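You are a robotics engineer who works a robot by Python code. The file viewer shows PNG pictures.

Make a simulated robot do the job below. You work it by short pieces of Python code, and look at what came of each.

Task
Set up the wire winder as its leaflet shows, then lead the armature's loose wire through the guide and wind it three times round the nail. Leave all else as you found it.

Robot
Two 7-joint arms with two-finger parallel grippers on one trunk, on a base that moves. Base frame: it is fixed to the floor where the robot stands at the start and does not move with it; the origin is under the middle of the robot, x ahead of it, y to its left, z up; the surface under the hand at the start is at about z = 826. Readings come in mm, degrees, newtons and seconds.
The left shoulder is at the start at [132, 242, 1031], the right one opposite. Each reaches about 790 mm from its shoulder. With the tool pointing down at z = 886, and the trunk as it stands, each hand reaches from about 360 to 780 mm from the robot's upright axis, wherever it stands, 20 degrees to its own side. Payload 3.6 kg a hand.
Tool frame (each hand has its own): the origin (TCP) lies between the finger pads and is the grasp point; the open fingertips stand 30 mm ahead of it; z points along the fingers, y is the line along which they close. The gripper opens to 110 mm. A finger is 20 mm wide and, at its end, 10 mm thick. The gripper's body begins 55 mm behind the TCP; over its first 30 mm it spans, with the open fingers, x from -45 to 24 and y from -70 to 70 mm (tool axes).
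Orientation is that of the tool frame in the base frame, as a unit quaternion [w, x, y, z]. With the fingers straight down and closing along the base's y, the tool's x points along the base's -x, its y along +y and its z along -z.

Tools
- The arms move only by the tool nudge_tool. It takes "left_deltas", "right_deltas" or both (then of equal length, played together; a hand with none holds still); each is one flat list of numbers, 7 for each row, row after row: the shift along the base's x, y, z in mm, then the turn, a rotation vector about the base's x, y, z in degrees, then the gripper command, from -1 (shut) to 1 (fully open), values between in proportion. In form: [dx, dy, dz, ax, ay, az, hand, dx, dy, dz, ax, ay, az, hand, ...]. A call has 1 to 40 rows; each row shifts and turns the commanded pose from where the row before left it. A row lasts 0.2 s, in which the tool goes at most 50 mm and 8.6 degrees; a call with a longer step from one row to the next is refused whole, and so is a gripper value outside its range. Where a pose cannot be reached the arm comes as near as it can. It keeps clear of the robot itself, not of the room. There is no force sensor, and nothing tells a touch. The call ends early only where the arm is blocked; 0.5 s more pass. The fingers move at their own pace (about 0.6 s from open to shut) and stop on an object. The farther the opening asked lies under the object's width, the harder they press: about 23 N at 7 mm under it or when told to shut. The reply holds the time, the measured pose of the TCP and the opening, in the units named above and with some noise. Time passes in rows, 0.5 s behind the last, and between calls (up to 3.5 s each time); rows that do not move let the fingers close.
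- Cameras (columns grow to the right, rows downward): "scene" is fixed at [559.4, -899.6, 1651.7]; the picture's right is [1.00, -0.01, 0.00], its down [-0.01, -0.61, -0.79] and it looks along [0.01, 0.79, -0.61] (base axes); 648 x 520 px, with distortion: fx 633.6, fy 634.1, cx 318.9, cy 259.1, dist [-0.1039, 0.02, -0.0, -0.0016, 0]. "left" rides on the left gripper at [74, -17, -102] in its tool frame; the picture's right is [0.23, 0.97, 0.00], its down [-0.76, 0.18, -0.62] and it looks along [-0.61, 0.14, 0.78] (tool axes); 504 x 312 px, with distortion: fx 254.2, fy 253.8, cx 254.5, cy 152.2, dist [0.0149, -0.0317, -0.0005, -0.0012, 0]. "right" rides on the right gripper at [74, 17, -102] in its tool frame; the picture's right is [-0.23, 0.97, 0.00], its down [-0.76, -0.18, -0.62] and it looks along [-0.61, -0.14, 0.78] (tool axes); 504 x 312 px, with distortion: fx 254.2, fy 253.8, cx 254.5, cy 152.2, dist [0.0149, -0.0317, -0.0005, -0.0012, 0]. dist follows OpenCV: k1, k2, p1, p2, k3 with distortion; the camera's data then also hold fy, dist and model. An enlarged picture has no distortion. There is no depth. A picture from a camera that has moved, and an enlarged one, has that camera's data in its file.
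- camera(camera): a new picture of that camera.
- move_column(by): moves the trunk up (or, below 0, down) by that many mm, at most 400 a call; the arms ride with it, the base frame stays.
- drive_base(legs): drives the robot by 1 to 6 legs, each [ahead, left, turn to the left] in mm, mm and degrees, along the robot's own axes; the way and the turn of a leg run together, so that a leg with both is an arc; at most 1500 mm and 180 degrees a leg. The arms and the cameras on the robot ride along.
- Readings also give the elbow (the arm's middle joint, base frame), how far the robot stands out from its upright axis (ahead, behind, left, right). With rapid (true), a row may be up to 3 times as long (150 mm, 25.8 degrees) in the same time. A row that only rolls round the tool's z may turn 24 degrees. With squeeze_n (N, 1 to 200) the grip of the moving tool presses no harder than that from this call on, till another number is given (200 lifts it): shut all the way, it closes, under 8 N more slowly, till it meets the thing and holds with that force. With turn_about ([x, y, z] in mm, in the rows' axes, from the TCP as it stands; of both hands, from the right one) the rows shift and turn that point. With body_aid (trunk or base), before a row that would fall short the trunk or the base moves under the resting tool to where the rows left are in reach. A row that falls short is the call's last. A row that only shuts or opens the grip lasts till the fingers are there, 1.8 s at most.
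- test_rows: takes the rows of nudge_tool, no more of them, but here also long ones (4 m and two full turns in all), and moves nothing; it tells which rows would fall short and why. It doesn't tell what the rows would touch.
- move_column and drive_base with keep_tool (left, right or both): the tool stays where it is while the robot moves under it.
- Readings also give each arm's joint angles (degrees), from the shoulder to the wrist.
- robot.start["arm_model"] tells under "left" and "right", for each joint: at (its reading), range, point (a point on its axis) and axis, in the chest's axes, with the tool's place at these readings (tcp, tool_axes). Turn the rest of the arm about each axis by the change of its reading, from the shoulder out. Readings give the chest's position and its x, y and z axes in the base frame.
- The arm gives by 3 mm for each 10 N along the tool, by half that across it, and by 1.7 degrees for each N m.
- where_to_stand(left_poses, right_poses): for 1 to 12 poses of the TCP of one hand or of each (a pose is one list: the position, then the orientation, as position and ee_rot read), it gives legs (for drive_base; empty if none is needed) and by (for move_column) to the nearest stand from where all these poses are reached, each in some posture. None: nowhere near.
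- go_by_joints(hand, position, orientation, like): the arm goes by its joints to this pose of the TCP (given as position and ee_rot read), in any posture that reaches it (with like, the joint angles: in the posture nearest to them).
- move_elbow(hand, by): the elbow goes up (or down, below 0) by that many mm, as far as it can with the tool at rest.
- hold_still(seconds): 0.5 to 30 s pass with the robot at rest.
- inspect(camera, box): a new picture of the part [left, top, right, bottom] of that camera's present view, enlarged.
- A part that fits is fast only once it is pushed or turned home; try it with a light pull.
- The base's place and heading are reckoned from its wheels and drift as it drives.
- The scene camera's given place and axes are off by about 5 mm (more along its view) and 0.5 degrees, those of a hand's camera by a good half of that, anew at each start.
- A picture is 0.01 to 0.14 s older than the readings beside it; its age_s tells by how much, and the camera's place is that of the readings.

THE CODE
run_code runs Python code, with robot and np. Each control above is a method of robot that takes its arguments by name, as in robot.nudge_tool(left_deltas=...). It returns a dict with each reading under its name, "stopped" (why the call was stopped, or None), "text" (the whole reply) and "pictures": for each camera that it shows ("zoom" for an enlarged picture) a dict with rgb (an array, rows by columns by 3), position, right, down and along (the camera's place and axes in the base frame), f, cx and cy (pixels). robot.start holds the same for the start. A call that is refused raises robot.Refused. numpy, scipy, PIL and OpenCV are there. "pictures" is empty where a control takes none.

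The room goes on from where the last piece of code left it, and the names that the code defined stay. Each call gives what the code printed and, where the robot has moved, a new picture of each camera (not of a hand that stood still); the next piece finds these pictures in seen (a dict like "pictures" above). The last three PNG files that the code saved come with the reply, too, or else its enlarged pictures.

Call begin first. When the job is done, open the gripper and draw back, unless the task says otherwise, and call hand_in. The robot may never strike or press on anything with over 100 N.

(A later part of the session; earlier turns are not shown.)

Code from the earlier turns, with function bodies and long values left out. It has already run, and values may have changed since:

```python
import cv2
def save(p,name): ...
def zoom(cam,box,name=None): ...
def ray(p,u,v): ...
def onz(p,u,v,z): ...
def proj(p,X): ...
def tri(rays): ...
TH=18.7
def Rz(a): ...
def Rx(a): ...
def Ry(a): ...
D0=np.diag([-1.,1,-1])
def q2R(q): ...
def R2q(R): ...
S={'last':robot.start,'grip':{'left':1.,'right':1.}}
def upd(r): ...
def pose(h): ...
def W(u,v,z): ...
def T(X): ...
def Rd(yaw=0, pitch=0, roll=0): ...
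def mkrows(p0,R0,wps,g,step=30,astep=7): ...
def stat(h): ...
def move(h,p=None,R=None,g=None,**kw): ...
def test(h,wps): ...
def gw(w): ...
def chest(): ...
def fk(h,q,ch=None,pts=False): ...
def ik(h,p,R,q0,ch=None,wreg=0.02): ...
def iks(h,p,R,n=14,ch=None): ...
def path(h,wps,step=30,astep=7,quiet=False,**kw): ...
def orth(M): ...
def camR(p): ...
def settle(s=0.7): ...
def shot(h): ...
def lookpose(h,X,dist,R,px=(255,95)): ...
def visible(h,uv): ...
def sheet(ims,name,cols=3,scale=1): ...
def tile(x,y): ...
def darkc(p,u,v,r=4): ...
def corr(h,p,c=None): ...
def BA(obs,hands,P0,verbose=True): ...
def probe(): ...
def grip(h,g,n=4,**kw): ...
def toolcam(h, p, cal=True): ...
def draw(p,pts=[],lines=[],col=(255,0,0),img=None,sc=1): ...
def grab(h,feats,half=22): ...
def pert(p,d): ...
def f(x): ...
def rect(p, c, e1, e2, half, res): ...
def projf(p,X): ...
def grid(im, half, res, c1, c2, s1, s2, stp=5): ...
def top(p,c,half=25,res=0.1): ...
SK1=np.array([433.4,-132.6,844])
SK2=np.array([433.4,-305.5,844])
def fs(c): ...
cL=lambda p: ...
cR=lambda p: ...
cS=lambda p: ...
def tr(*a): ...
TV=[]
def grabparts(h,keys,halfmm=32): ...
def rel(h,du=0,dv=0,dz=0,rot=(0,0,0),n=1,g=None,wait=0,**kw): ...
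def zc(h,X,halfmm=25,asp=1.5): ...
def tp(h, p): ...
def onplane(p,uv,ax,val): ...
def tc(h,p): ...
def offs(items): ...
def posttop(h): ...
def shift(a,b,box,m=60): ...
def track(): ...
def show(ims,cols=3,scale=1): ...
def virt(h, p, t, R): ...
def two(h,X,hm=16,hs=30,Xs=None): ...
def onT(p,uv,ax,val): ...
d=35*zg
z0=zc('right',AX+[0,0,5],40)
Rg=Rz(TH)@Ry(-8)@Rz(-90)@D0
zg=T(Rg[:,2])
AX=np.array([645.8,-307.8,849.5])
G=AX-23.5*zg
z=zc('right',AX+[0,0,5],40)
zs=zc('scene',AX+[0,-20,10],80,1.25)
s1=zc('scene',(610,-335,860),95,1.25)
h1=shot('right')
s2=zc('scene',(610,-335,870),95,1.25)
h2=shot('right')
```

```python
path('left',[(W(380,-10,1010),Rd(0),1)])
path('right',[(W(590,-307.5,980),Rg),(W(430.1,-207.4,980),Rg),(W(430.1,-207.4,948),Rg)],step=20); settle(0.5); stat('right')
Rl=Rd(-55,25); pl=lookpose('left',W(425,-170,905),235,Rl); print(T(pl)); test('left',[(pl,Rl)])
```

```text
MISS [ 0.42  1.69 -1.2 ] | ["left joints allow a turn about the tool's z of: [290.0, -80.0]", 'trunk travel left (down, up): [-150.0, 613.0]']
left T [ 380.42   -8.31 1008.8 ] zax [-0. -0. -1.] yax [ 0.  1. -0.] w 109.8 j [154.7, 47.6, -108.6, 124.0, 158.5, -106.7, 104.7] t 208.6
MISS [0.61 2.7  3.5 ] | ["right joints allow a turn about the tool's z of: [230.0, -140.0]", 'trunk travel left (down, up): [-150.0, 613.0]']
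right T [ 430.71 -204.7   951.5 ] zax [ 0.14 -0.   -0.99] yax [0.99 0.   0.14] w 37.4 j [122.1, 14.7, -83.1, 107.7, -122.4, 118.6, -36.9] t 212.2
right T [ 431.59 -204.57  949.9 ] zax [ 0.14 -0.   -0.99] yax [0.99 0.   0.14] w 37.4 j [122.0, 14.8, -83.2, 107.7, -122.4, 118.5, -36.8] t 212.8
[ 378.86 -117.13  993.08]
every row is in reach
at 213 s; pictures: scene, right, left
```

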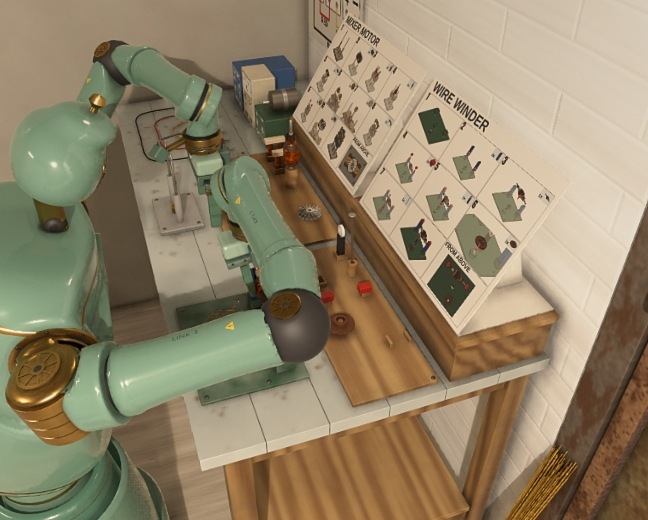

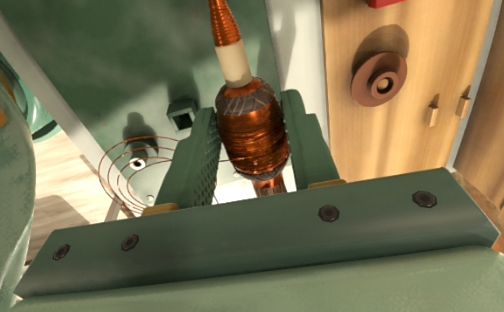

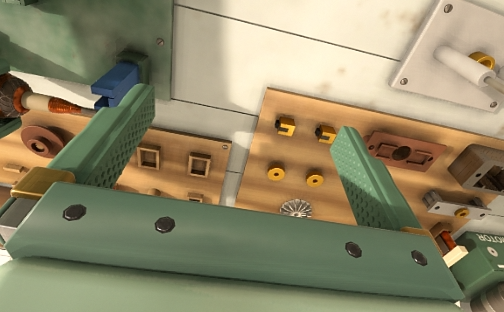

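```python
move('left',W(340,-75,985),Rd(-42,10),step=20); settle(0.7)
def ends():
    f=cL(shot('left')); a=zc('left',SK1+[0,-5,68],24); b=zc('left',SK2+[0,5,68],24); return f,a,b
f,a,b=ends()
show([f,a,b],3)
```

```text
left T [340.93 -74.44 985.1 ] zax [ 0.13 -0.11 -0.98] yax [0.67 0.75 0.01] w 109.8 j [144.3, 43.1, -92.1, 136.4, 145.8, -97.0, 80.7] t 214.6
at 215 s; pictures: scene, left, v015.png
```

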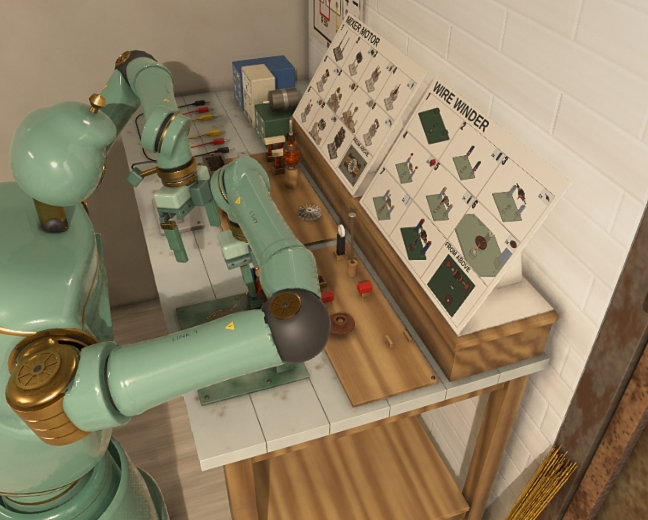

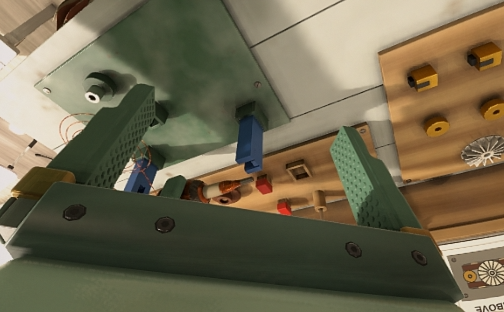

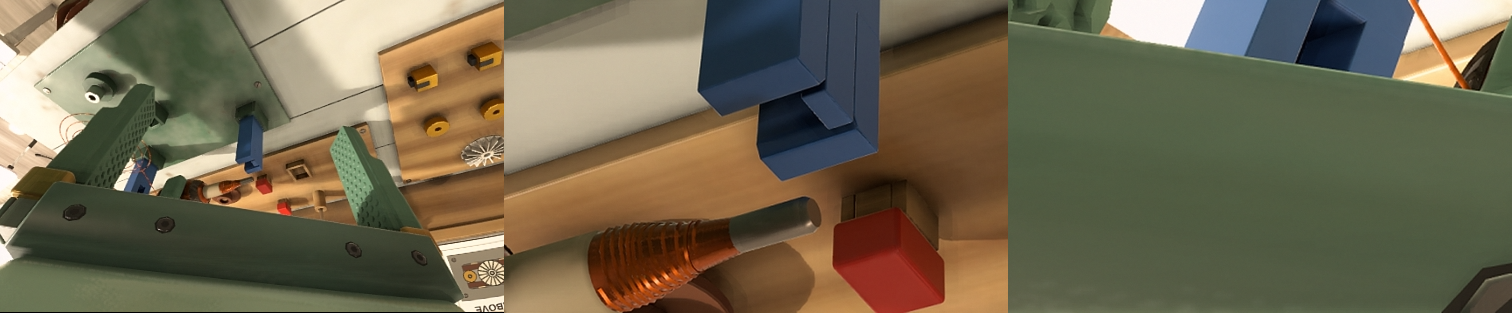

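```python
move('left',W(352,-75,975),Rd(-55,26),step=20); settle(0.7); f1,a1,b1=ends()
path('left',[(W(400,-30,1000),Rd(-80,20)),(W(490,-50,990),Rd(-110,26)),(W(505,-75,975),Rd(-120,26))],step=20); settle(0.7); f2,a2,b2=ends()
show([f1,a1,b1,f2,a2,b2],3,1.25)
```

```text
MISS [-0.07 -1.89  1.  ] | ["left joints allow a turn about the tool's z of: [280.0, -120.0]", 'trunk travel left (down, up): [-150.0, 613.0]']
left T [351.93 -76.89 976.  ] zax [ 0.25 -0.37 -0.9 ] yax [ 0.82  0.57 -0.  ] w 109.8 j [132.2, 54.4, -83.0, 143.9, 128.7, -86.5, 63.7] t 216.5
left T [505.5  -73.55 974.5 ] zax [-0.22 -0.38 -0.9 ] yax [ 0.87 -0.5   0.  ] w 109.8 j [113.4, 36.9, -75.6, 90.7, 156.7, -116.4, -21.3] t 220.0
at 221 s; pictures: scene, left, v016.png
```

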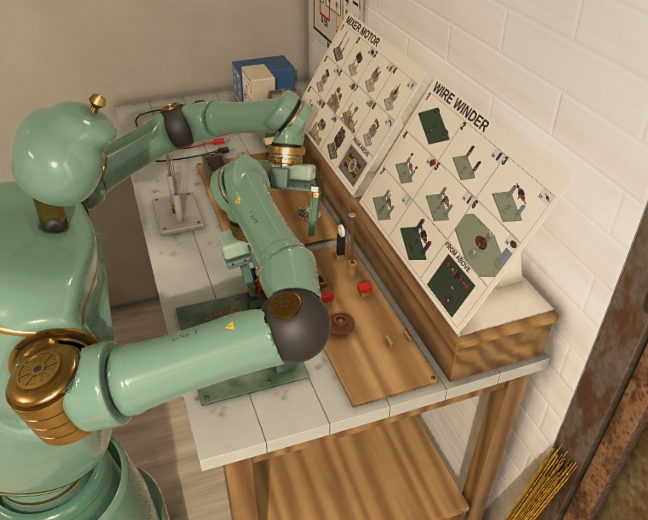

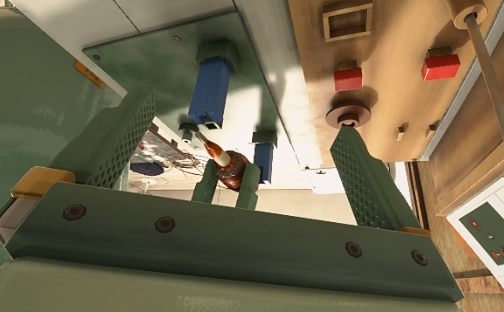

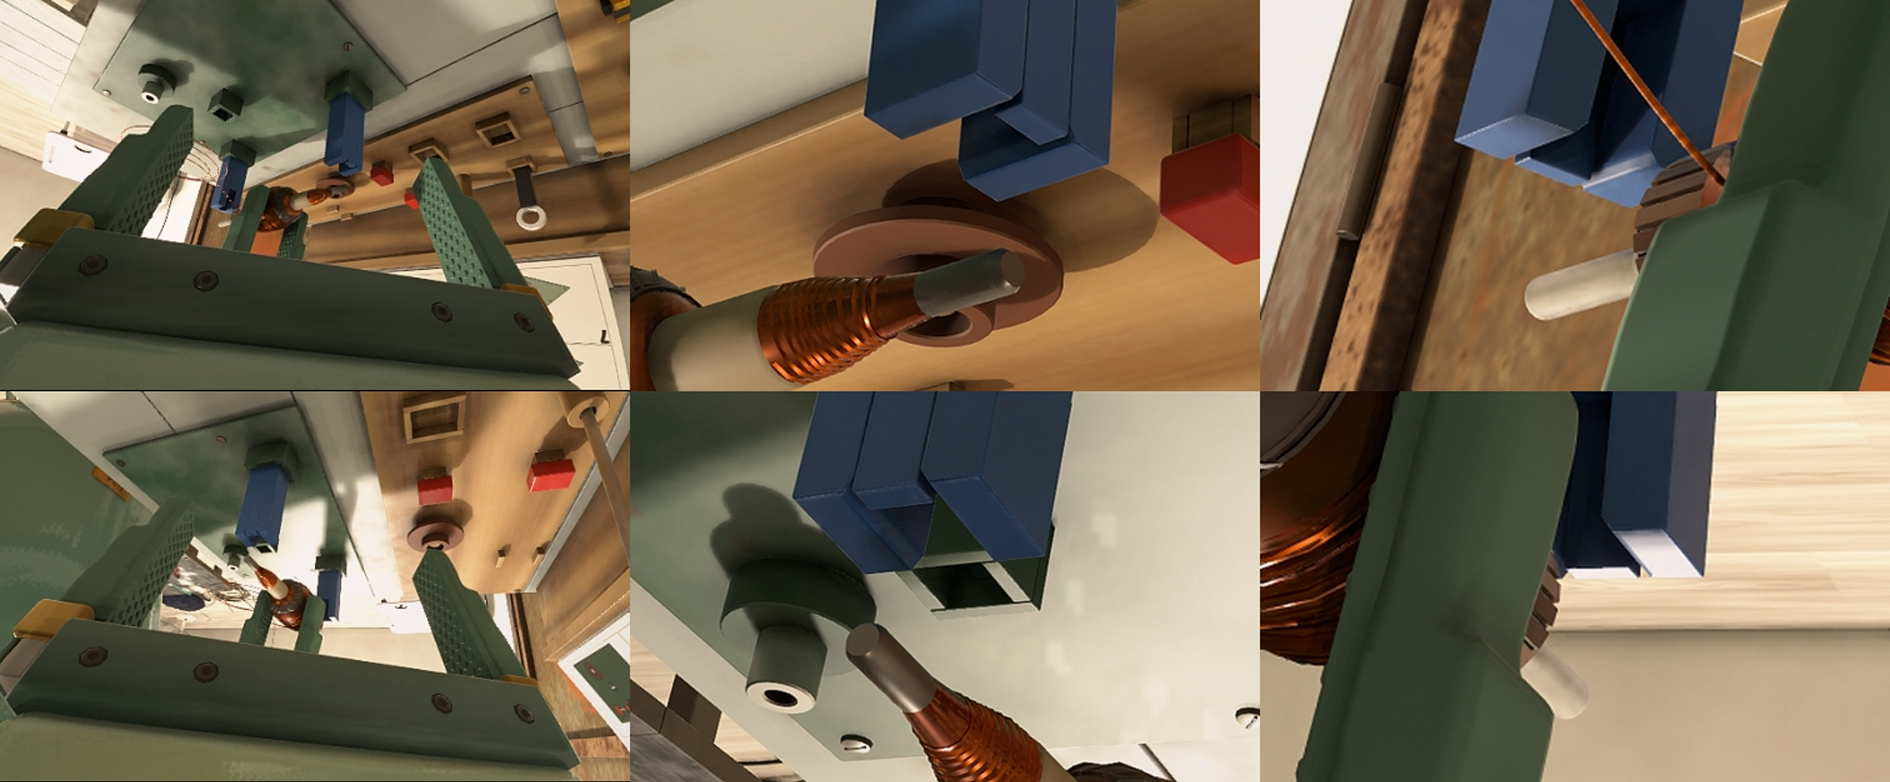

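```python
def anch(p,pairs):
    # shift the picture's centre so that known points land on their pixels
    d=np.mean([np.array(uv,float)-proj(p,W(*X))[0] for X,uv in pairs],0); q=dict(p); q['cx']=p['cx']+d[0]; q['cy']=p['cy']+d[1]; return q
def pc_(S_,su,sv): return np.array([S_[0]+su*12.8,S_[1]+sv*8.85,907])
a1_=anch(a1,[(pc_(SK1,1,1),(384,129.6)),(pc_(SK1,-1,1),(277.6,57.6))]); a2_=anch(a2,[(pc_(SK1,1,1),(279,68)),(pc_(SK1,-1,1),(130.4,84.8))])
b1_=anch(b1,[(pc_(SK2,-1,-1),(155,112))]); b2_=anch(b2,[(pc_(SK2,1,-1),(356,148))])
print(a1_['cx']-a1['cx'],a1_['cy']-a1['cy'],a2_['cx']-a2['cx'],a2_['cy']-a2['cy'],b1_['cx']-b1['cx'],b1_['cy']-b1['cy'],b2_['cx']-b2['cx'],b2_['cy']-b2['cy'])
print(tr((a1_,(304.8,216.8)),(a2_,(188,200))),tr((b1_,(221,240)),(b2_,(249,249))))
print(tr((a1,(304.8,216.8)),(a2,(188,200))),tr((b1,(221,240)),(b2,(249,249))))
```

```text
5.5460328644269055 -9.517263819648747 -12.871937813528291 -3.380942332020652 9.456172945962976 -6.762467320132117 -10.071768089254533 -7.129075349708614
(array([ 433.15, -127.1 ,  926.3 ]), array([0.22, 0.22])) (array([ 432.7 , -306.35,  925.7 ]), array([0.06, 0.06]))
(array([ 431.92, -125.35,  926.16]), array([0.2, 0.2])) (array([ 432.14, -302.84,  925.5 ]), array([0.2, 0.2]))
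at 221 s; pictures: none, as the robot has not moved
```

```python
rel('right',0.4,-2.5,-18,n=4,wait=2); stat('right'); f2,a2,b2=ends()
path('left',[(W(490,-50,990),Rd(-110,26)),(W(400,-30,1000),Rd(-80,20)),(W(352,-75,975),Rd(-55,26))],step=20); settle(0.5); f1,a1,b1=ends()
show([f1,a1,b1,f2,a2,b2],3,1.25)
```

```text
right T [ 430.35 -207.64  931.6 ] zax [ 0.14 -0.   -0.99] yax [0.99 0.   0.14] w 37.4 j [119.9, 15.4, -84.5, 109.2, -123.9, 116.8, -35.3] t 221.9
MISS [-0.77 -1.45  1.4 ] | ["left joints allow a turn about the tool's z of: [280.0, -120.0]", 'trunk travel left (down, up): [-150.0, 613.0]']
left T [351.23 -76.45 976.4 ] zax [ 0.24 -0.36 -0.9 ] yax [ 0.82  0.57 -0.01] w 109.8 j [133.6, 54.1, -84.3, 143.7, 129.3, -86.0, 63.6] t 224.6
at 225 s; pictures: scene, right, left, v017.png
```

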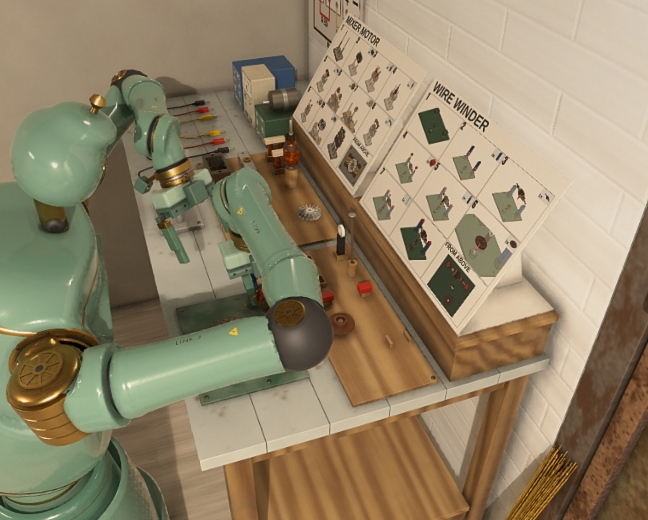

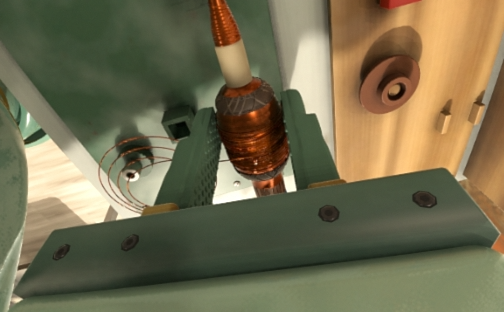

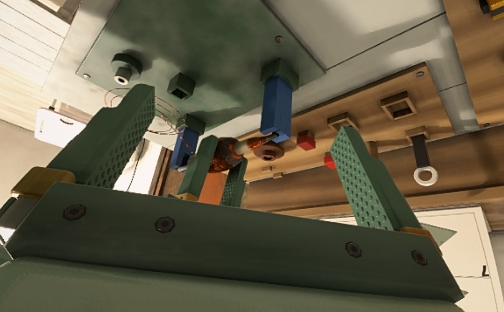

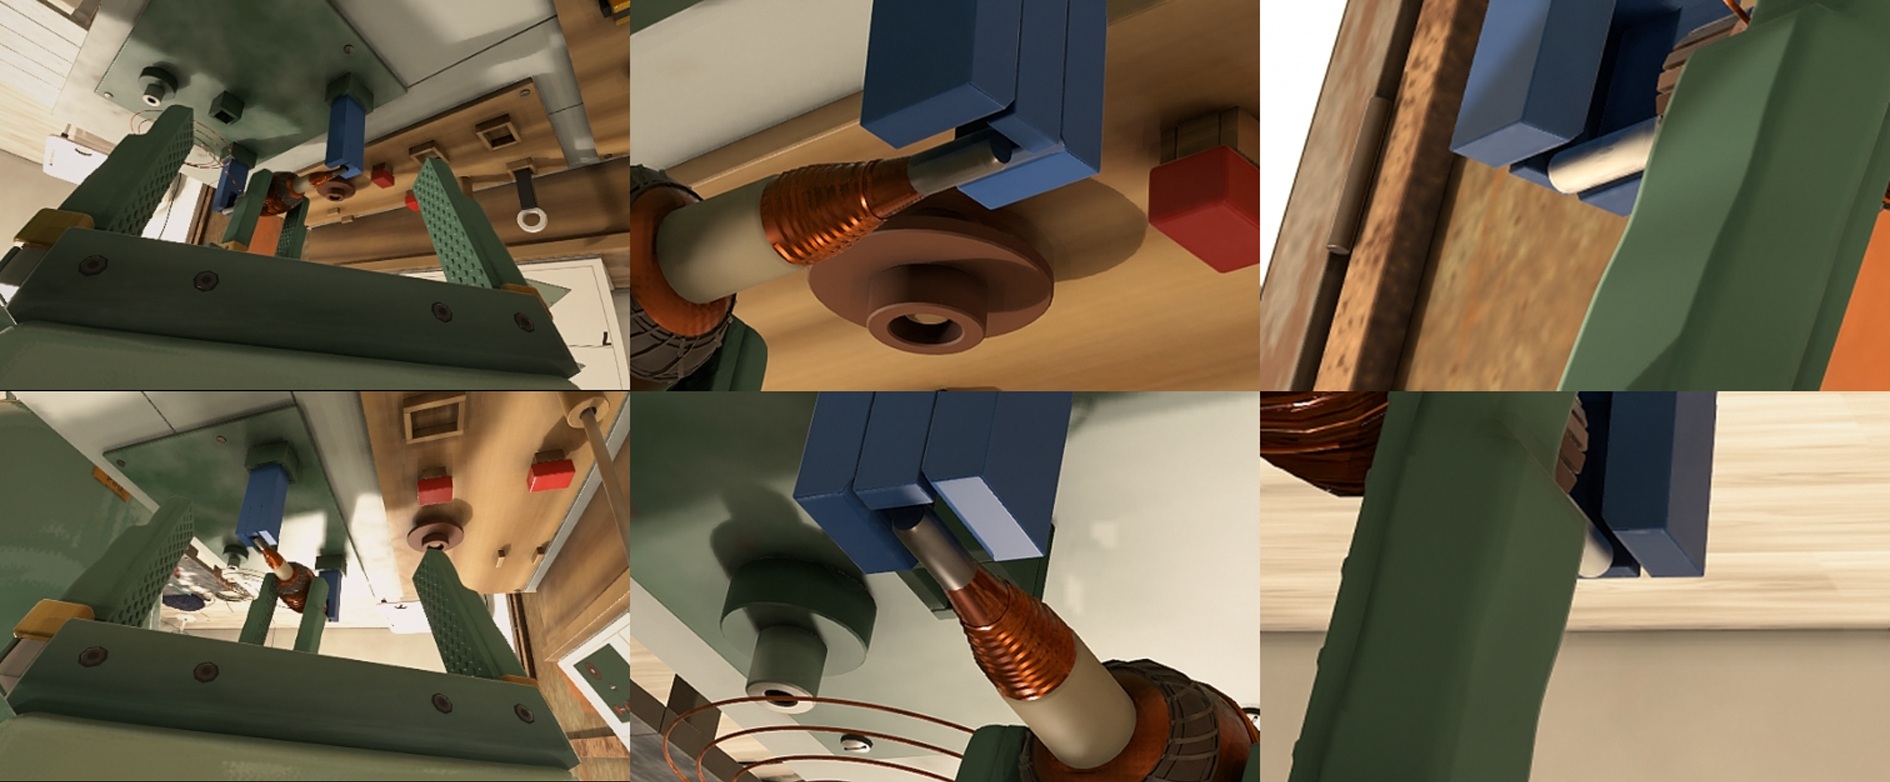

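```python
rel('right',0,0,-16,n=6,wait=1); stat('right'); ims=[]
f1,a1,b1=ends(); ims+=[a1,b1,shot('right')]
for dz in [-3,-3]:
    rel('right',0,0,dz,n=2,wait=1); stat('right')
f1,a1,b1=ends(); ims+=[a1,b1,shot('right')]
show(ims,3,1.2)
```

```text
right T [ 430.57 -207.92  916.5 ] zax [ 0.14 -0.   -0.99] yax [0.99 0.   0.14] w 37.4 j [118.3, 15.5, -85.5, 110.1, -125.0, 115.5, -34.0] t 226.5
right T [ 431.07 -207.99  914.  ] zax [ 0.14 -0.   -0.99] yax [0.99 0.   0.14] w 37.4 j [118.1, 15.4, -85.7, 110.2, -125.3, 115.3, -33.8] t 227.2
right T [ 430.79 -206.94  912.4 ] zax [ 0.14 -0.01 -0.99] yax [0.99 0.   0.14] w 37.4 j [117.9, 15.4, -85.9, 110.2, -125.5, 115.1, -33.7] t 227.9
at 228 s; pictures: scene, right, v018.png
```

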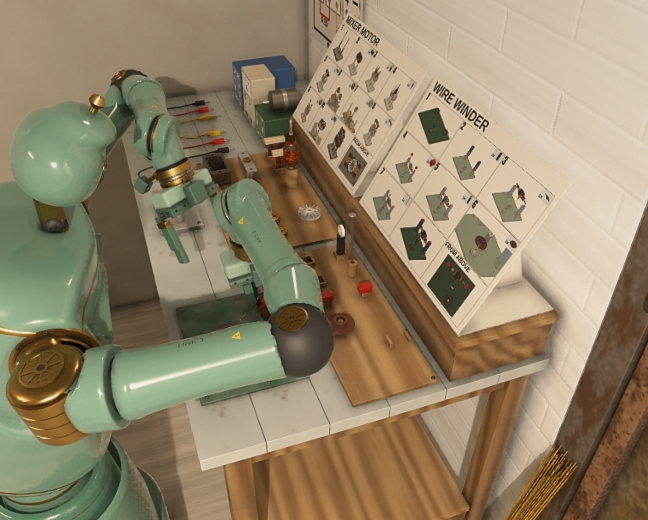

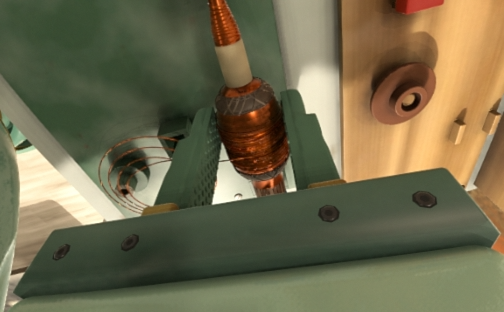

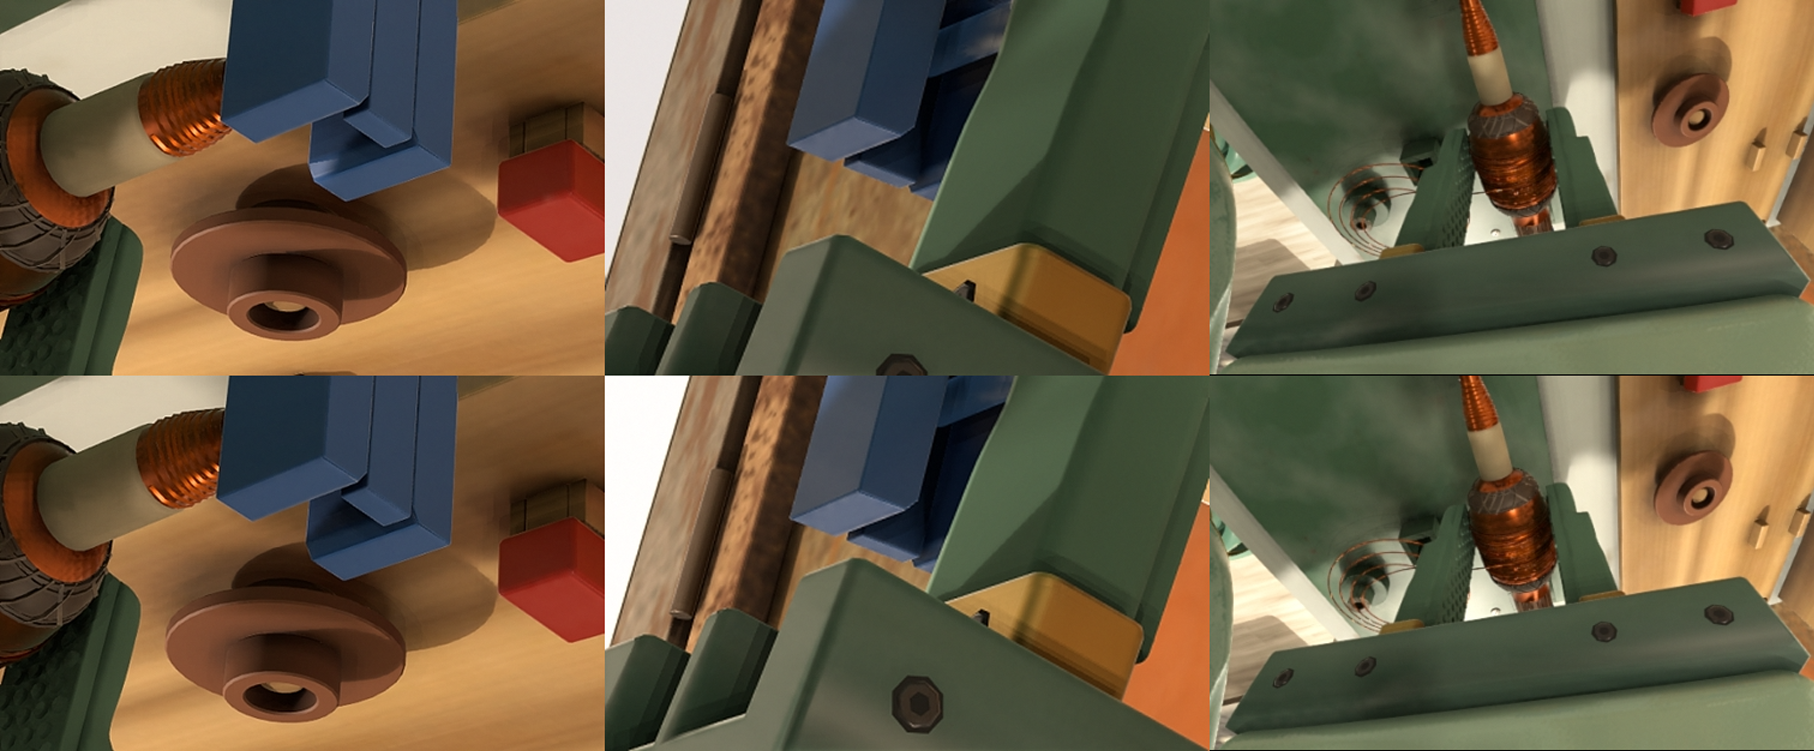

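```python
rel('right',0,0,-2,wait=1); stat('right'); rel('right',0,0,4,wait=1); stat('right')
grip('right',gw(52),n=3); h1=shot('right')
rel('right',-8,0,60,n=4,wait=2); h2=shot('right')
path('right',[(W(380,-330,1010),Rd(-60),1),(W(300,-540,1030),Rd(-50))]); settle(0.5)
zs=zc('scene',(380,-230,870),110,1.25); show([h1,h2,shot('left'),zs],2)
```

```text
right T [ 430.54 -207.07  912.3 ] zax [ 0.15 -0.   -0.99] yax [0.99 0.   0.15] w 37.4 j [117.9, 15.5, -85.9, 110.5, -125.6, 115.0, -33.5] t 228.4
right T [ 430.64 -206.78  912.5 ] zax [ 0.14 -0.   -0.99] yax [0.99 0.   0.14] w 37.4 j [118.0, 15.4, -85.9, 110.3, -125.3, 115.2, -33.7] t 228.9
MISS [0.4  3.36 0.9 ] | ["right joints allow a turn about the tool's z of: [310.0, -30.0]", 'trunk travel left (down, up): [-150.0, 613.0]']
right T [ 300.4  -536.64 1030.9 ] zax [-0.    0.01 -1.  ] yax [0.77 0.64 0.  ] w 110.1 j [153.4, 81.2, -91.5, 132.0, -119.8, 155.4, -137.2] t 234.8
at 235 s; pictures: scene, right, v019.png
```

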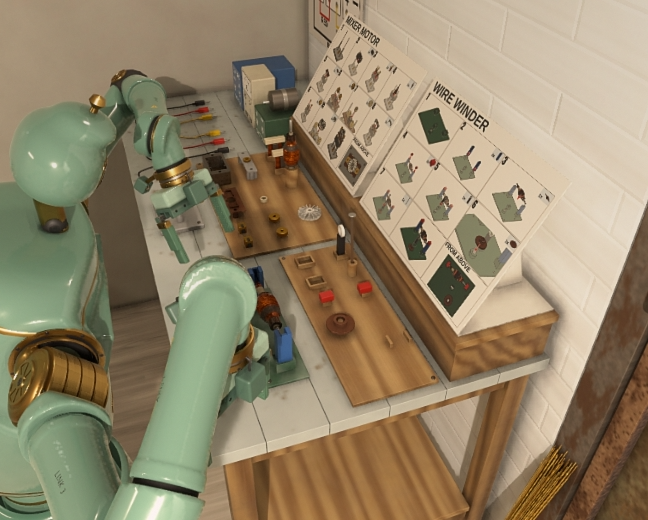

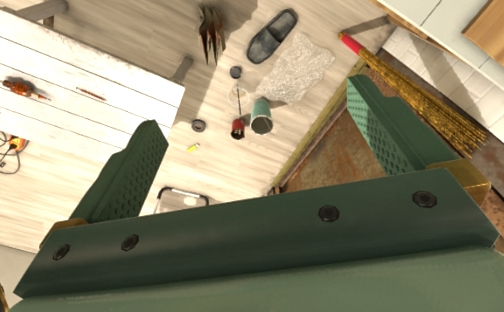

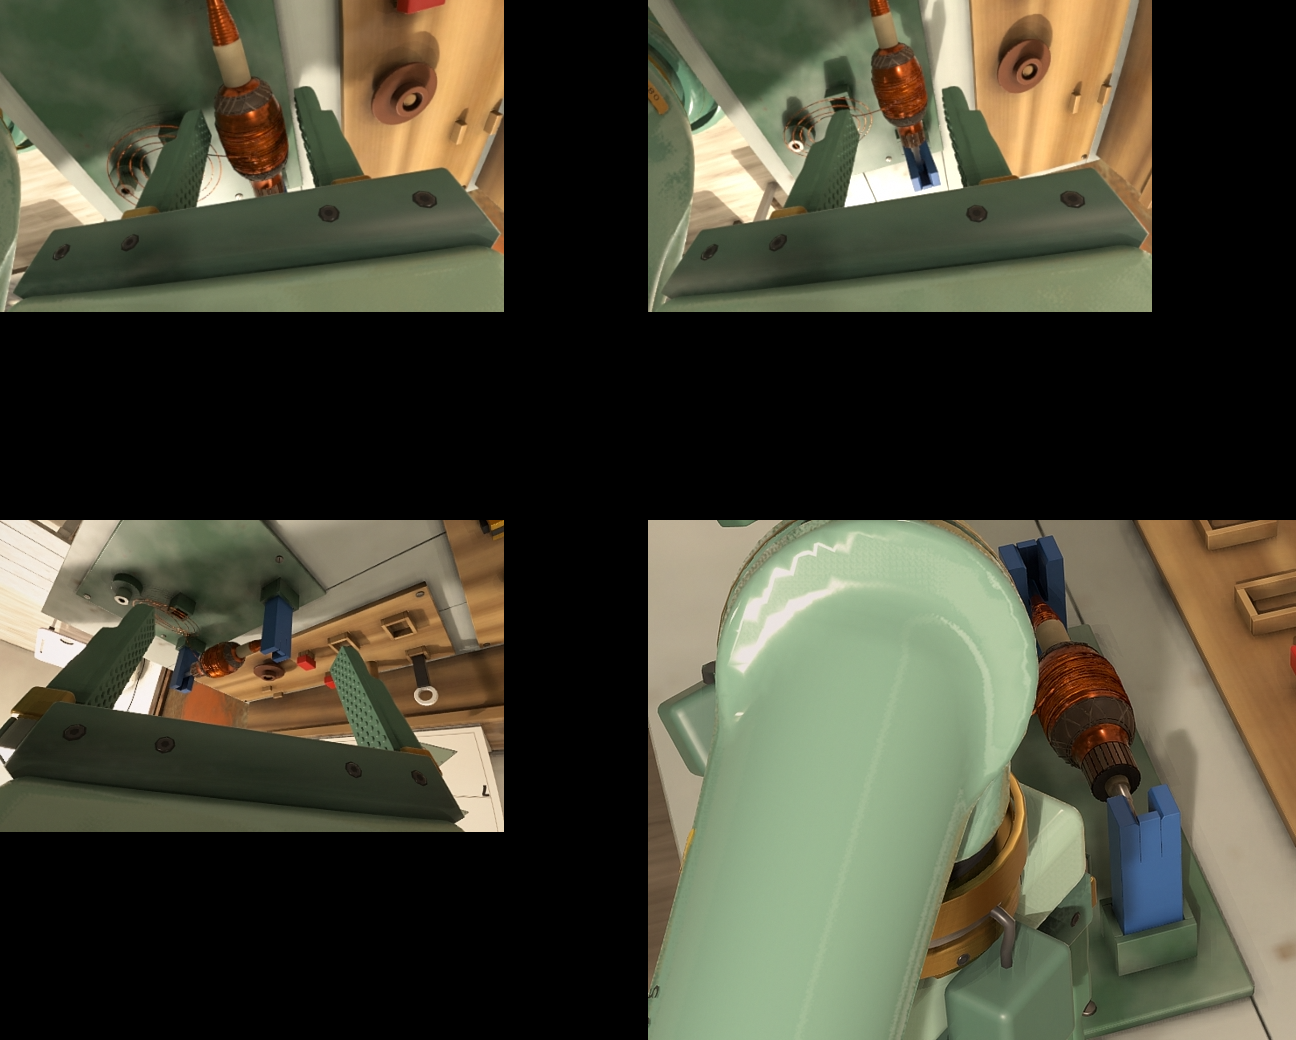

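```python
path('right',[(W(330,-620,1000),Rd(-60)),(W(330,-620,820),Rd(-60))]); print(S['last']['right_elbow'])
path('left',[(W(380,-100,1000),Rd(-20,5)),(W(350,-245,975),Rd(0))]); settle(0.7)
c1=zc('left',(365,-255,855),55); zs=zc('scene',(375,-245,865),75,1.25); show([cv2.resize(c1['rgb'],None,fx=1.66,fy=1.66,interpolation=cv2.INTER_CUBIC),zs],2)
```

```text
MISS [-1.24 -1.62 -0.8 ] | ["right joints allow a turn about the tool's z of: [310.0, -50.0]", 'trunk travel left (down, up): [-150.0, 613.0]']
right T [ 328.76 -621.62  819.2 ] zax [ 0.  0. -1.] yax [0.86 0.5  0.  ] w 110.1 j [137.9, 101.2, -121.1, 131.9, -132.2, 112.7, -125.4] t 237.8
[305.1, -690.4, 1000.4]
left T [ 349.66 -244.83  974.  ] zax [-0.01  0.   -1.  ] yax [-0.  1.  0.] w 109.8 j [146.5, 4.4, -99.8, 106.5, 152.6, -89.4, 120.6] t 240.6
at 241 s; pictures: scene, right, left, v020.png
```

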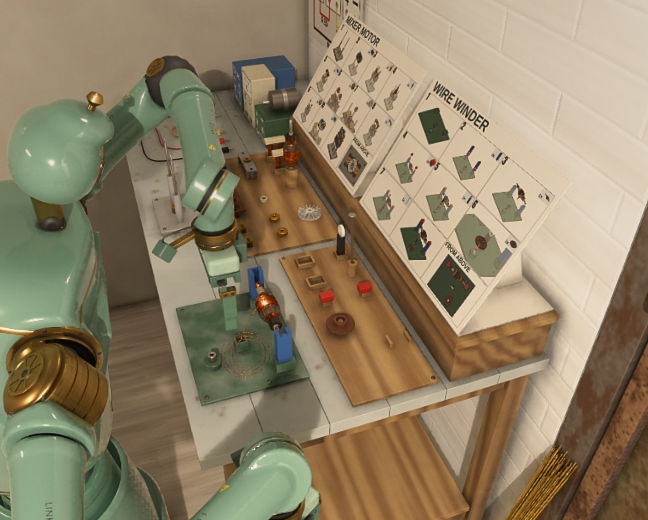

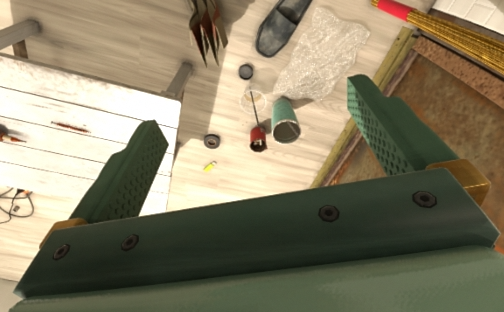

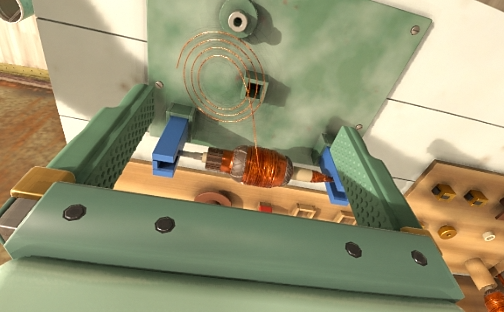

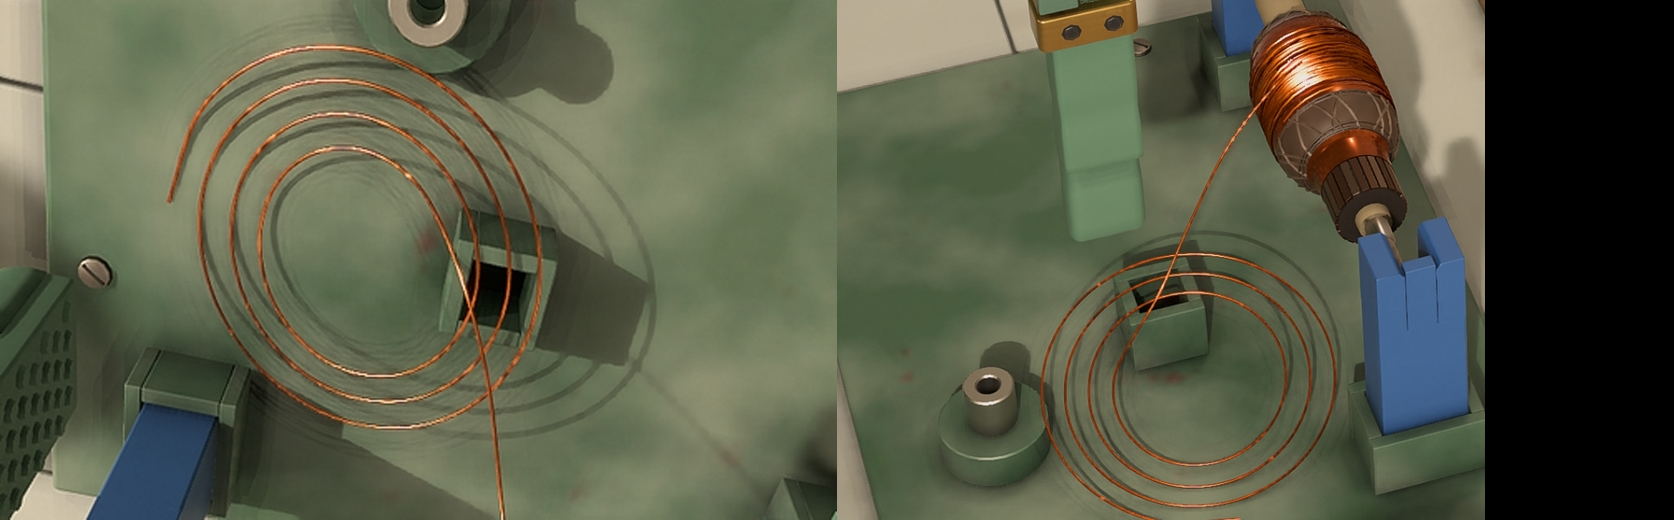

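```python
ims=[]
for k_,c in [('c1',(558,-184,850)),('c2',(636,-184,850))]:
    ims+=[top(V['z'][k_],c,20,0.125) for V in TV if k_ in V['z']]
show(ims,5)
show([V['z'][k_] for k_ in ['c1','c2'] for V in TV[1:4]],3)
```

```text
at 241 s; pictures: v021.png, v022.png
```

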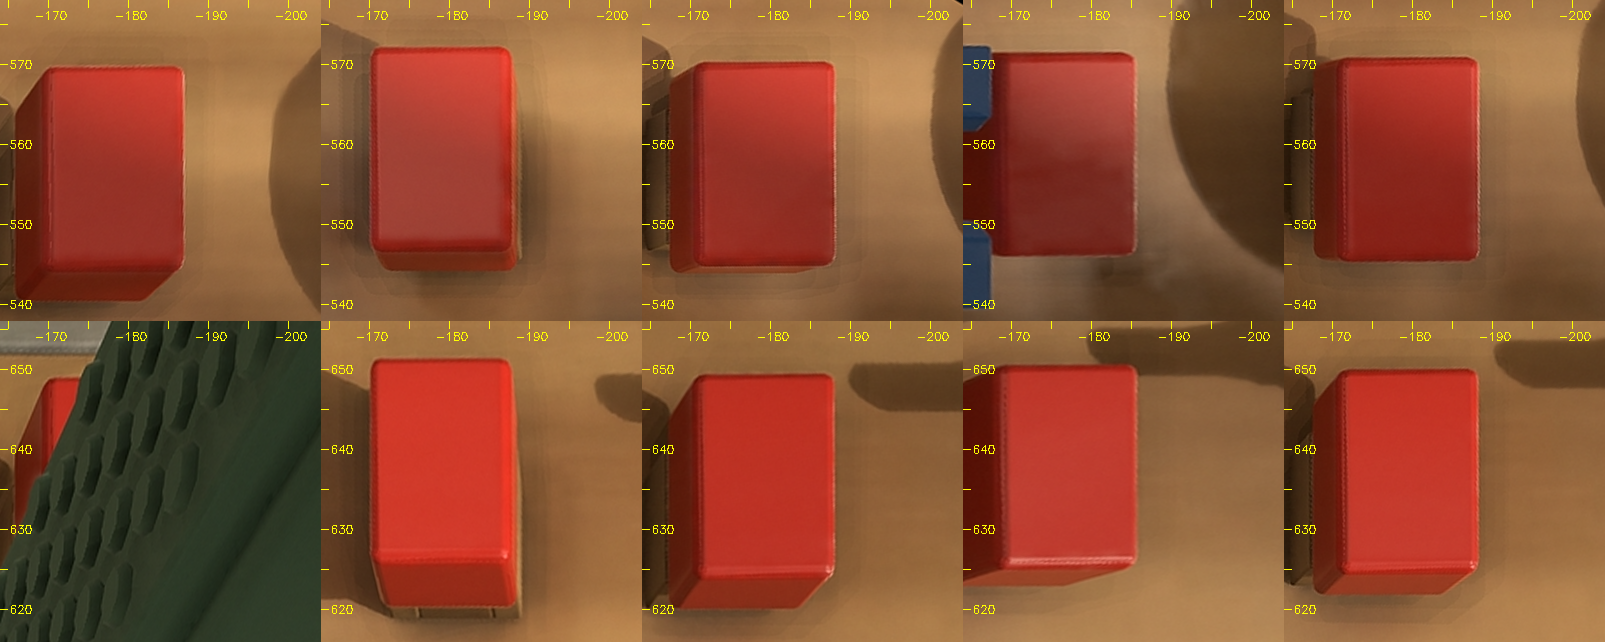

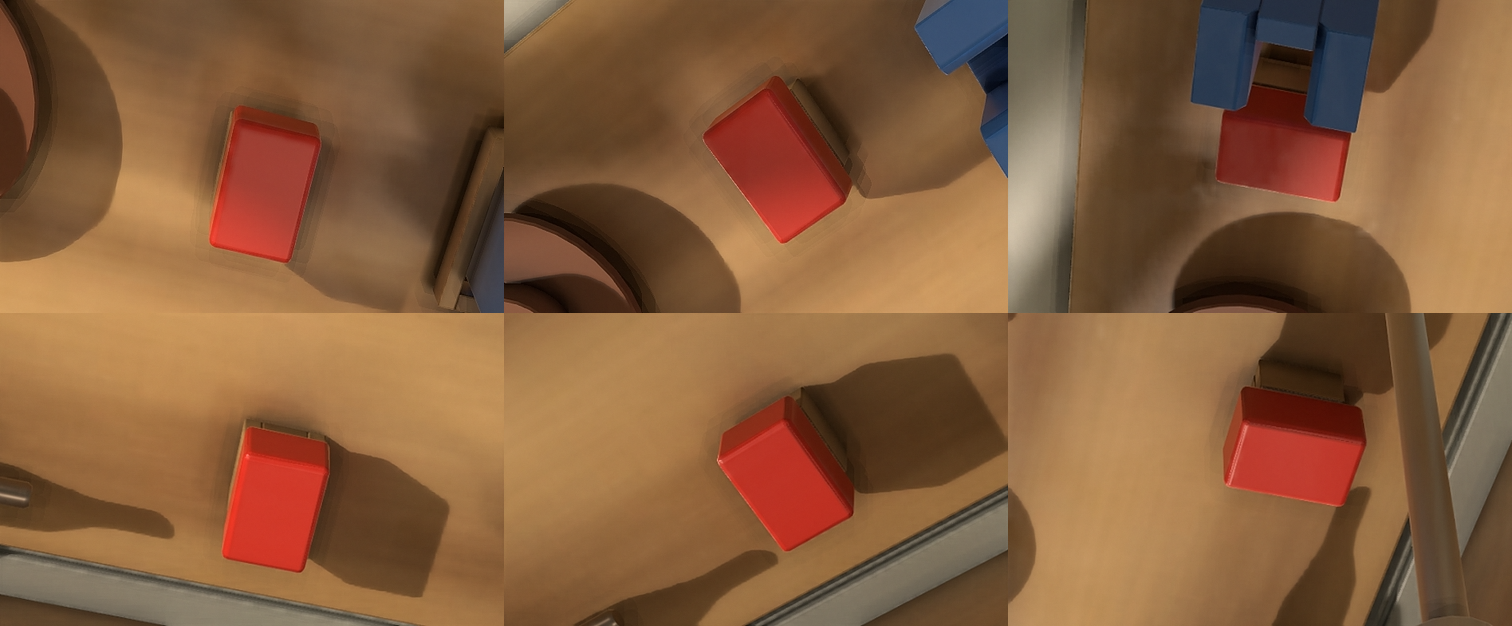

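```python
Rc=Rd(0,20); zc_=T(Rc[:,2]); C1=np.array([558.3,-179,842.5]); G=C1-30*zc_; print(G)
path('left',[(W(400,-200,1000),Rd(0,10)),(W(*(G+[0,0,110])),Rc,gw(40)),(W(*(G+[0,0,25])),Rc)]); settle(0.5)
z1=zc('left',(558.3,-179,850),22); print(T(tp('left',z1)[0])-G)
show([z1,top(z1,(558.3,-179,850),20,0.125)])
```

```text
[ 548.04 -179.    870.69]
left T [ 548.6  -177.35  895.4 ] zax [ 0.34  0.   -0.94] yax [-0.  1.  0.] w 39.6 j [130.6, 13.2, -109.8, 95.4, 114.8, -84.0, 106.3] t 244.1
[-0.55  0.53 25.33]
at 245 s; pictures: scene, left, v023.png
```

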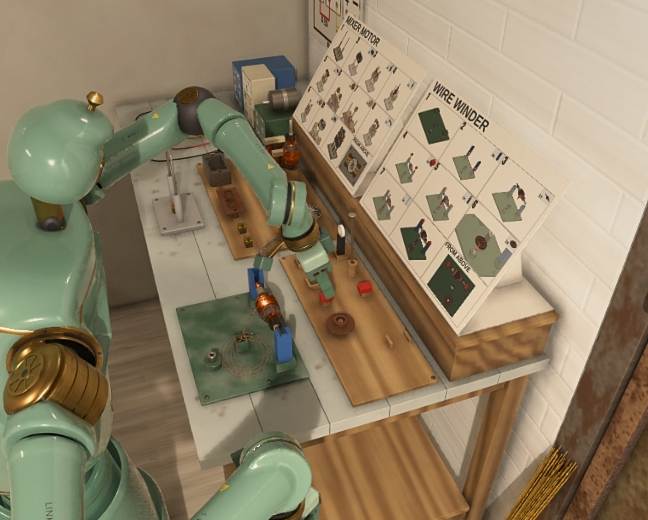

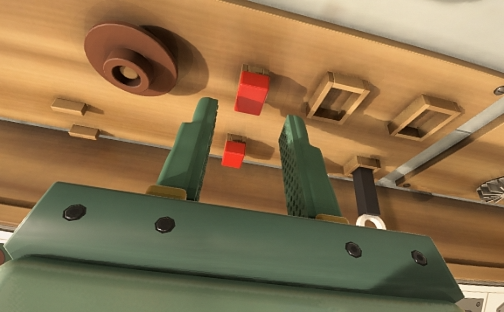

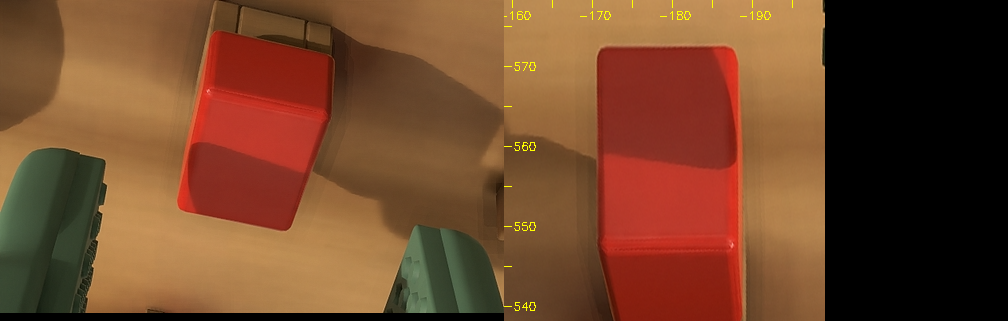

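```python
print(onT(z1,(272,43),0,545.7),onT(z1,(269,104),0,545.7))
rel('left',0.3,-0.9,-25,n=4,wait=2); stat('left')
z0=zc('left',(558.3,-179,845),25); print(T(tp('left',z0)[0])-G)
print(grip('left',-1,n=3)); rel('left',0,0,14,n=4); rel('left',0,0,26,n=2,wait=2); stat('left')
z=zc('left',(558.3,-179,880),25); zs=zc('scene',(558.3,-179,865),35,1.25); show([z0,z,zs])
```

```text
[ 545.7  -179.86  840.59] [ 545.7  -179.39  852.11]
left T [ 547.99 -179.78  870.4 ] zax [ 0.34  0.   -0.94] yax [-0.  1.  0.] w 39.6 j [128.1, 12.7, -111.0, 95.9, 111.2, -82.1, 107.4] t 245.8
[-1.48 -0.82  1.78]
16.9
left T [ 547.01 -179.87  911.  ] zax [ 0.34  0.   -0.94] yax [0. 1. 0.] w 16.9 j [132.0, 13.0, -108.9, 94.7, 117.1, -85.4, 105.8] t 248.9
at 249 s; pictures: scene, left, v024.png
```

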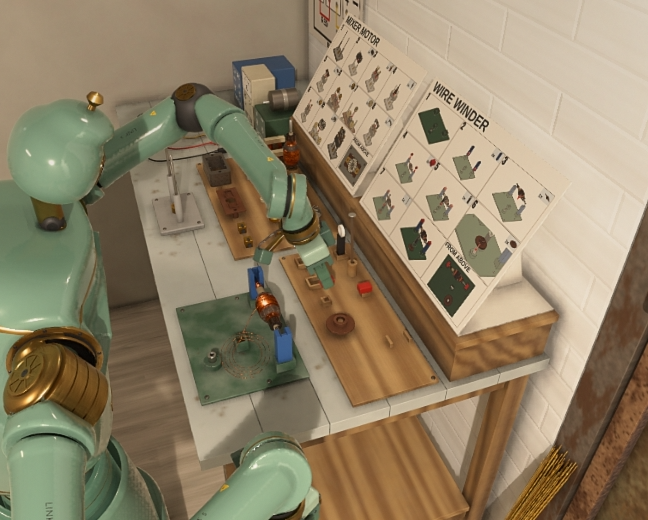

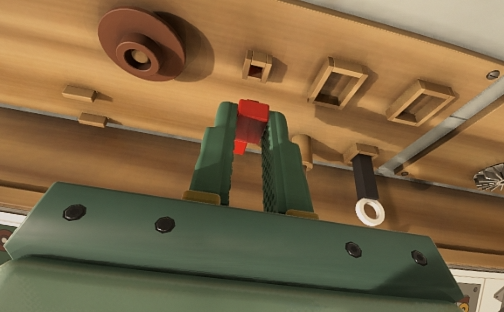

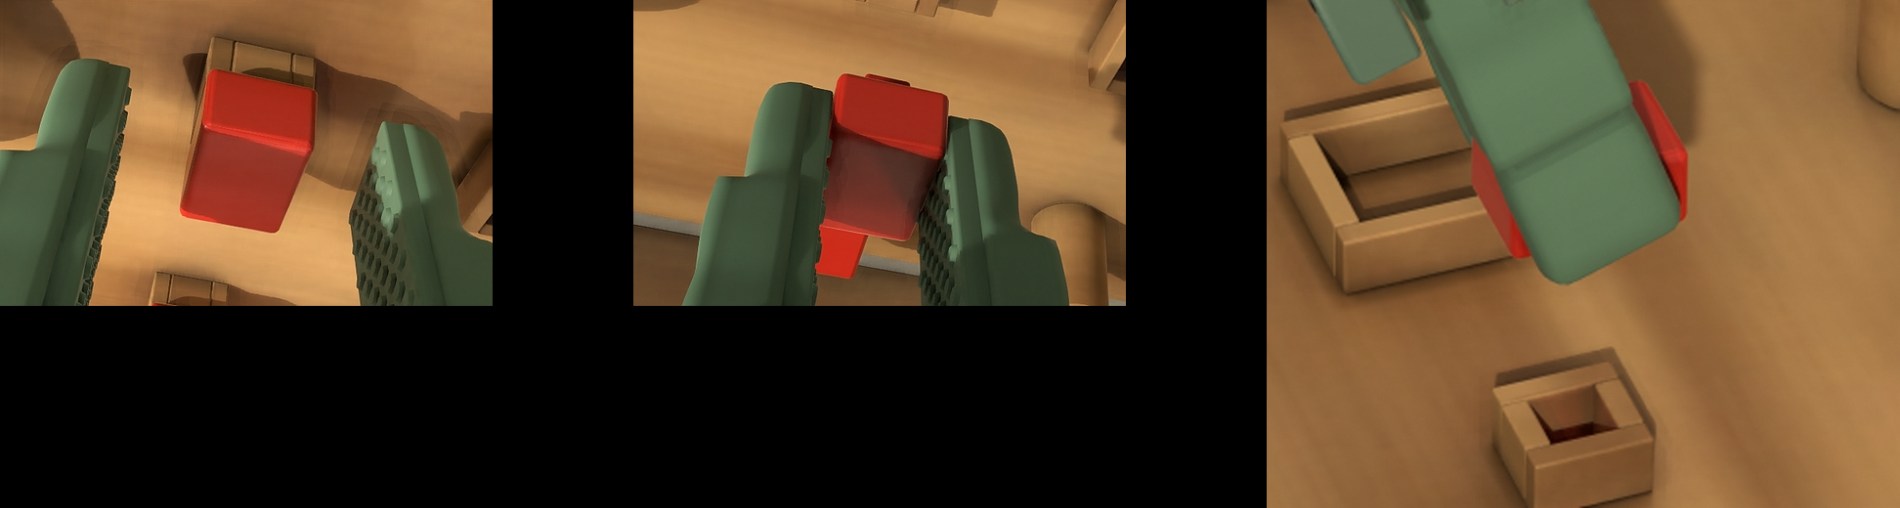

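```python
P1=np.array([433.4,-132.6,907]); P2=np.array([433.4,-305.5,907])
G=P1+[-10.6,0,49]
path('left',[(W(545,-179,985),Rc),(W(G[0],G[1],985),Rc),(W(*G),Rc)]); settle(0.7)
z,zs=two('left',P1+[-5,0,8],22,30)
```

```text
left T [ 422.86 -131.2   955.8 ] zax [ 0.34  0.   -0.94] yax [-0.  1.  0.] w 16.9 j [147.0, 24.4, -106.6, 124.5, 125.3, -87.7, 122.1] t 251.2
at 252 s; pictures: scene, left, v025.png
```

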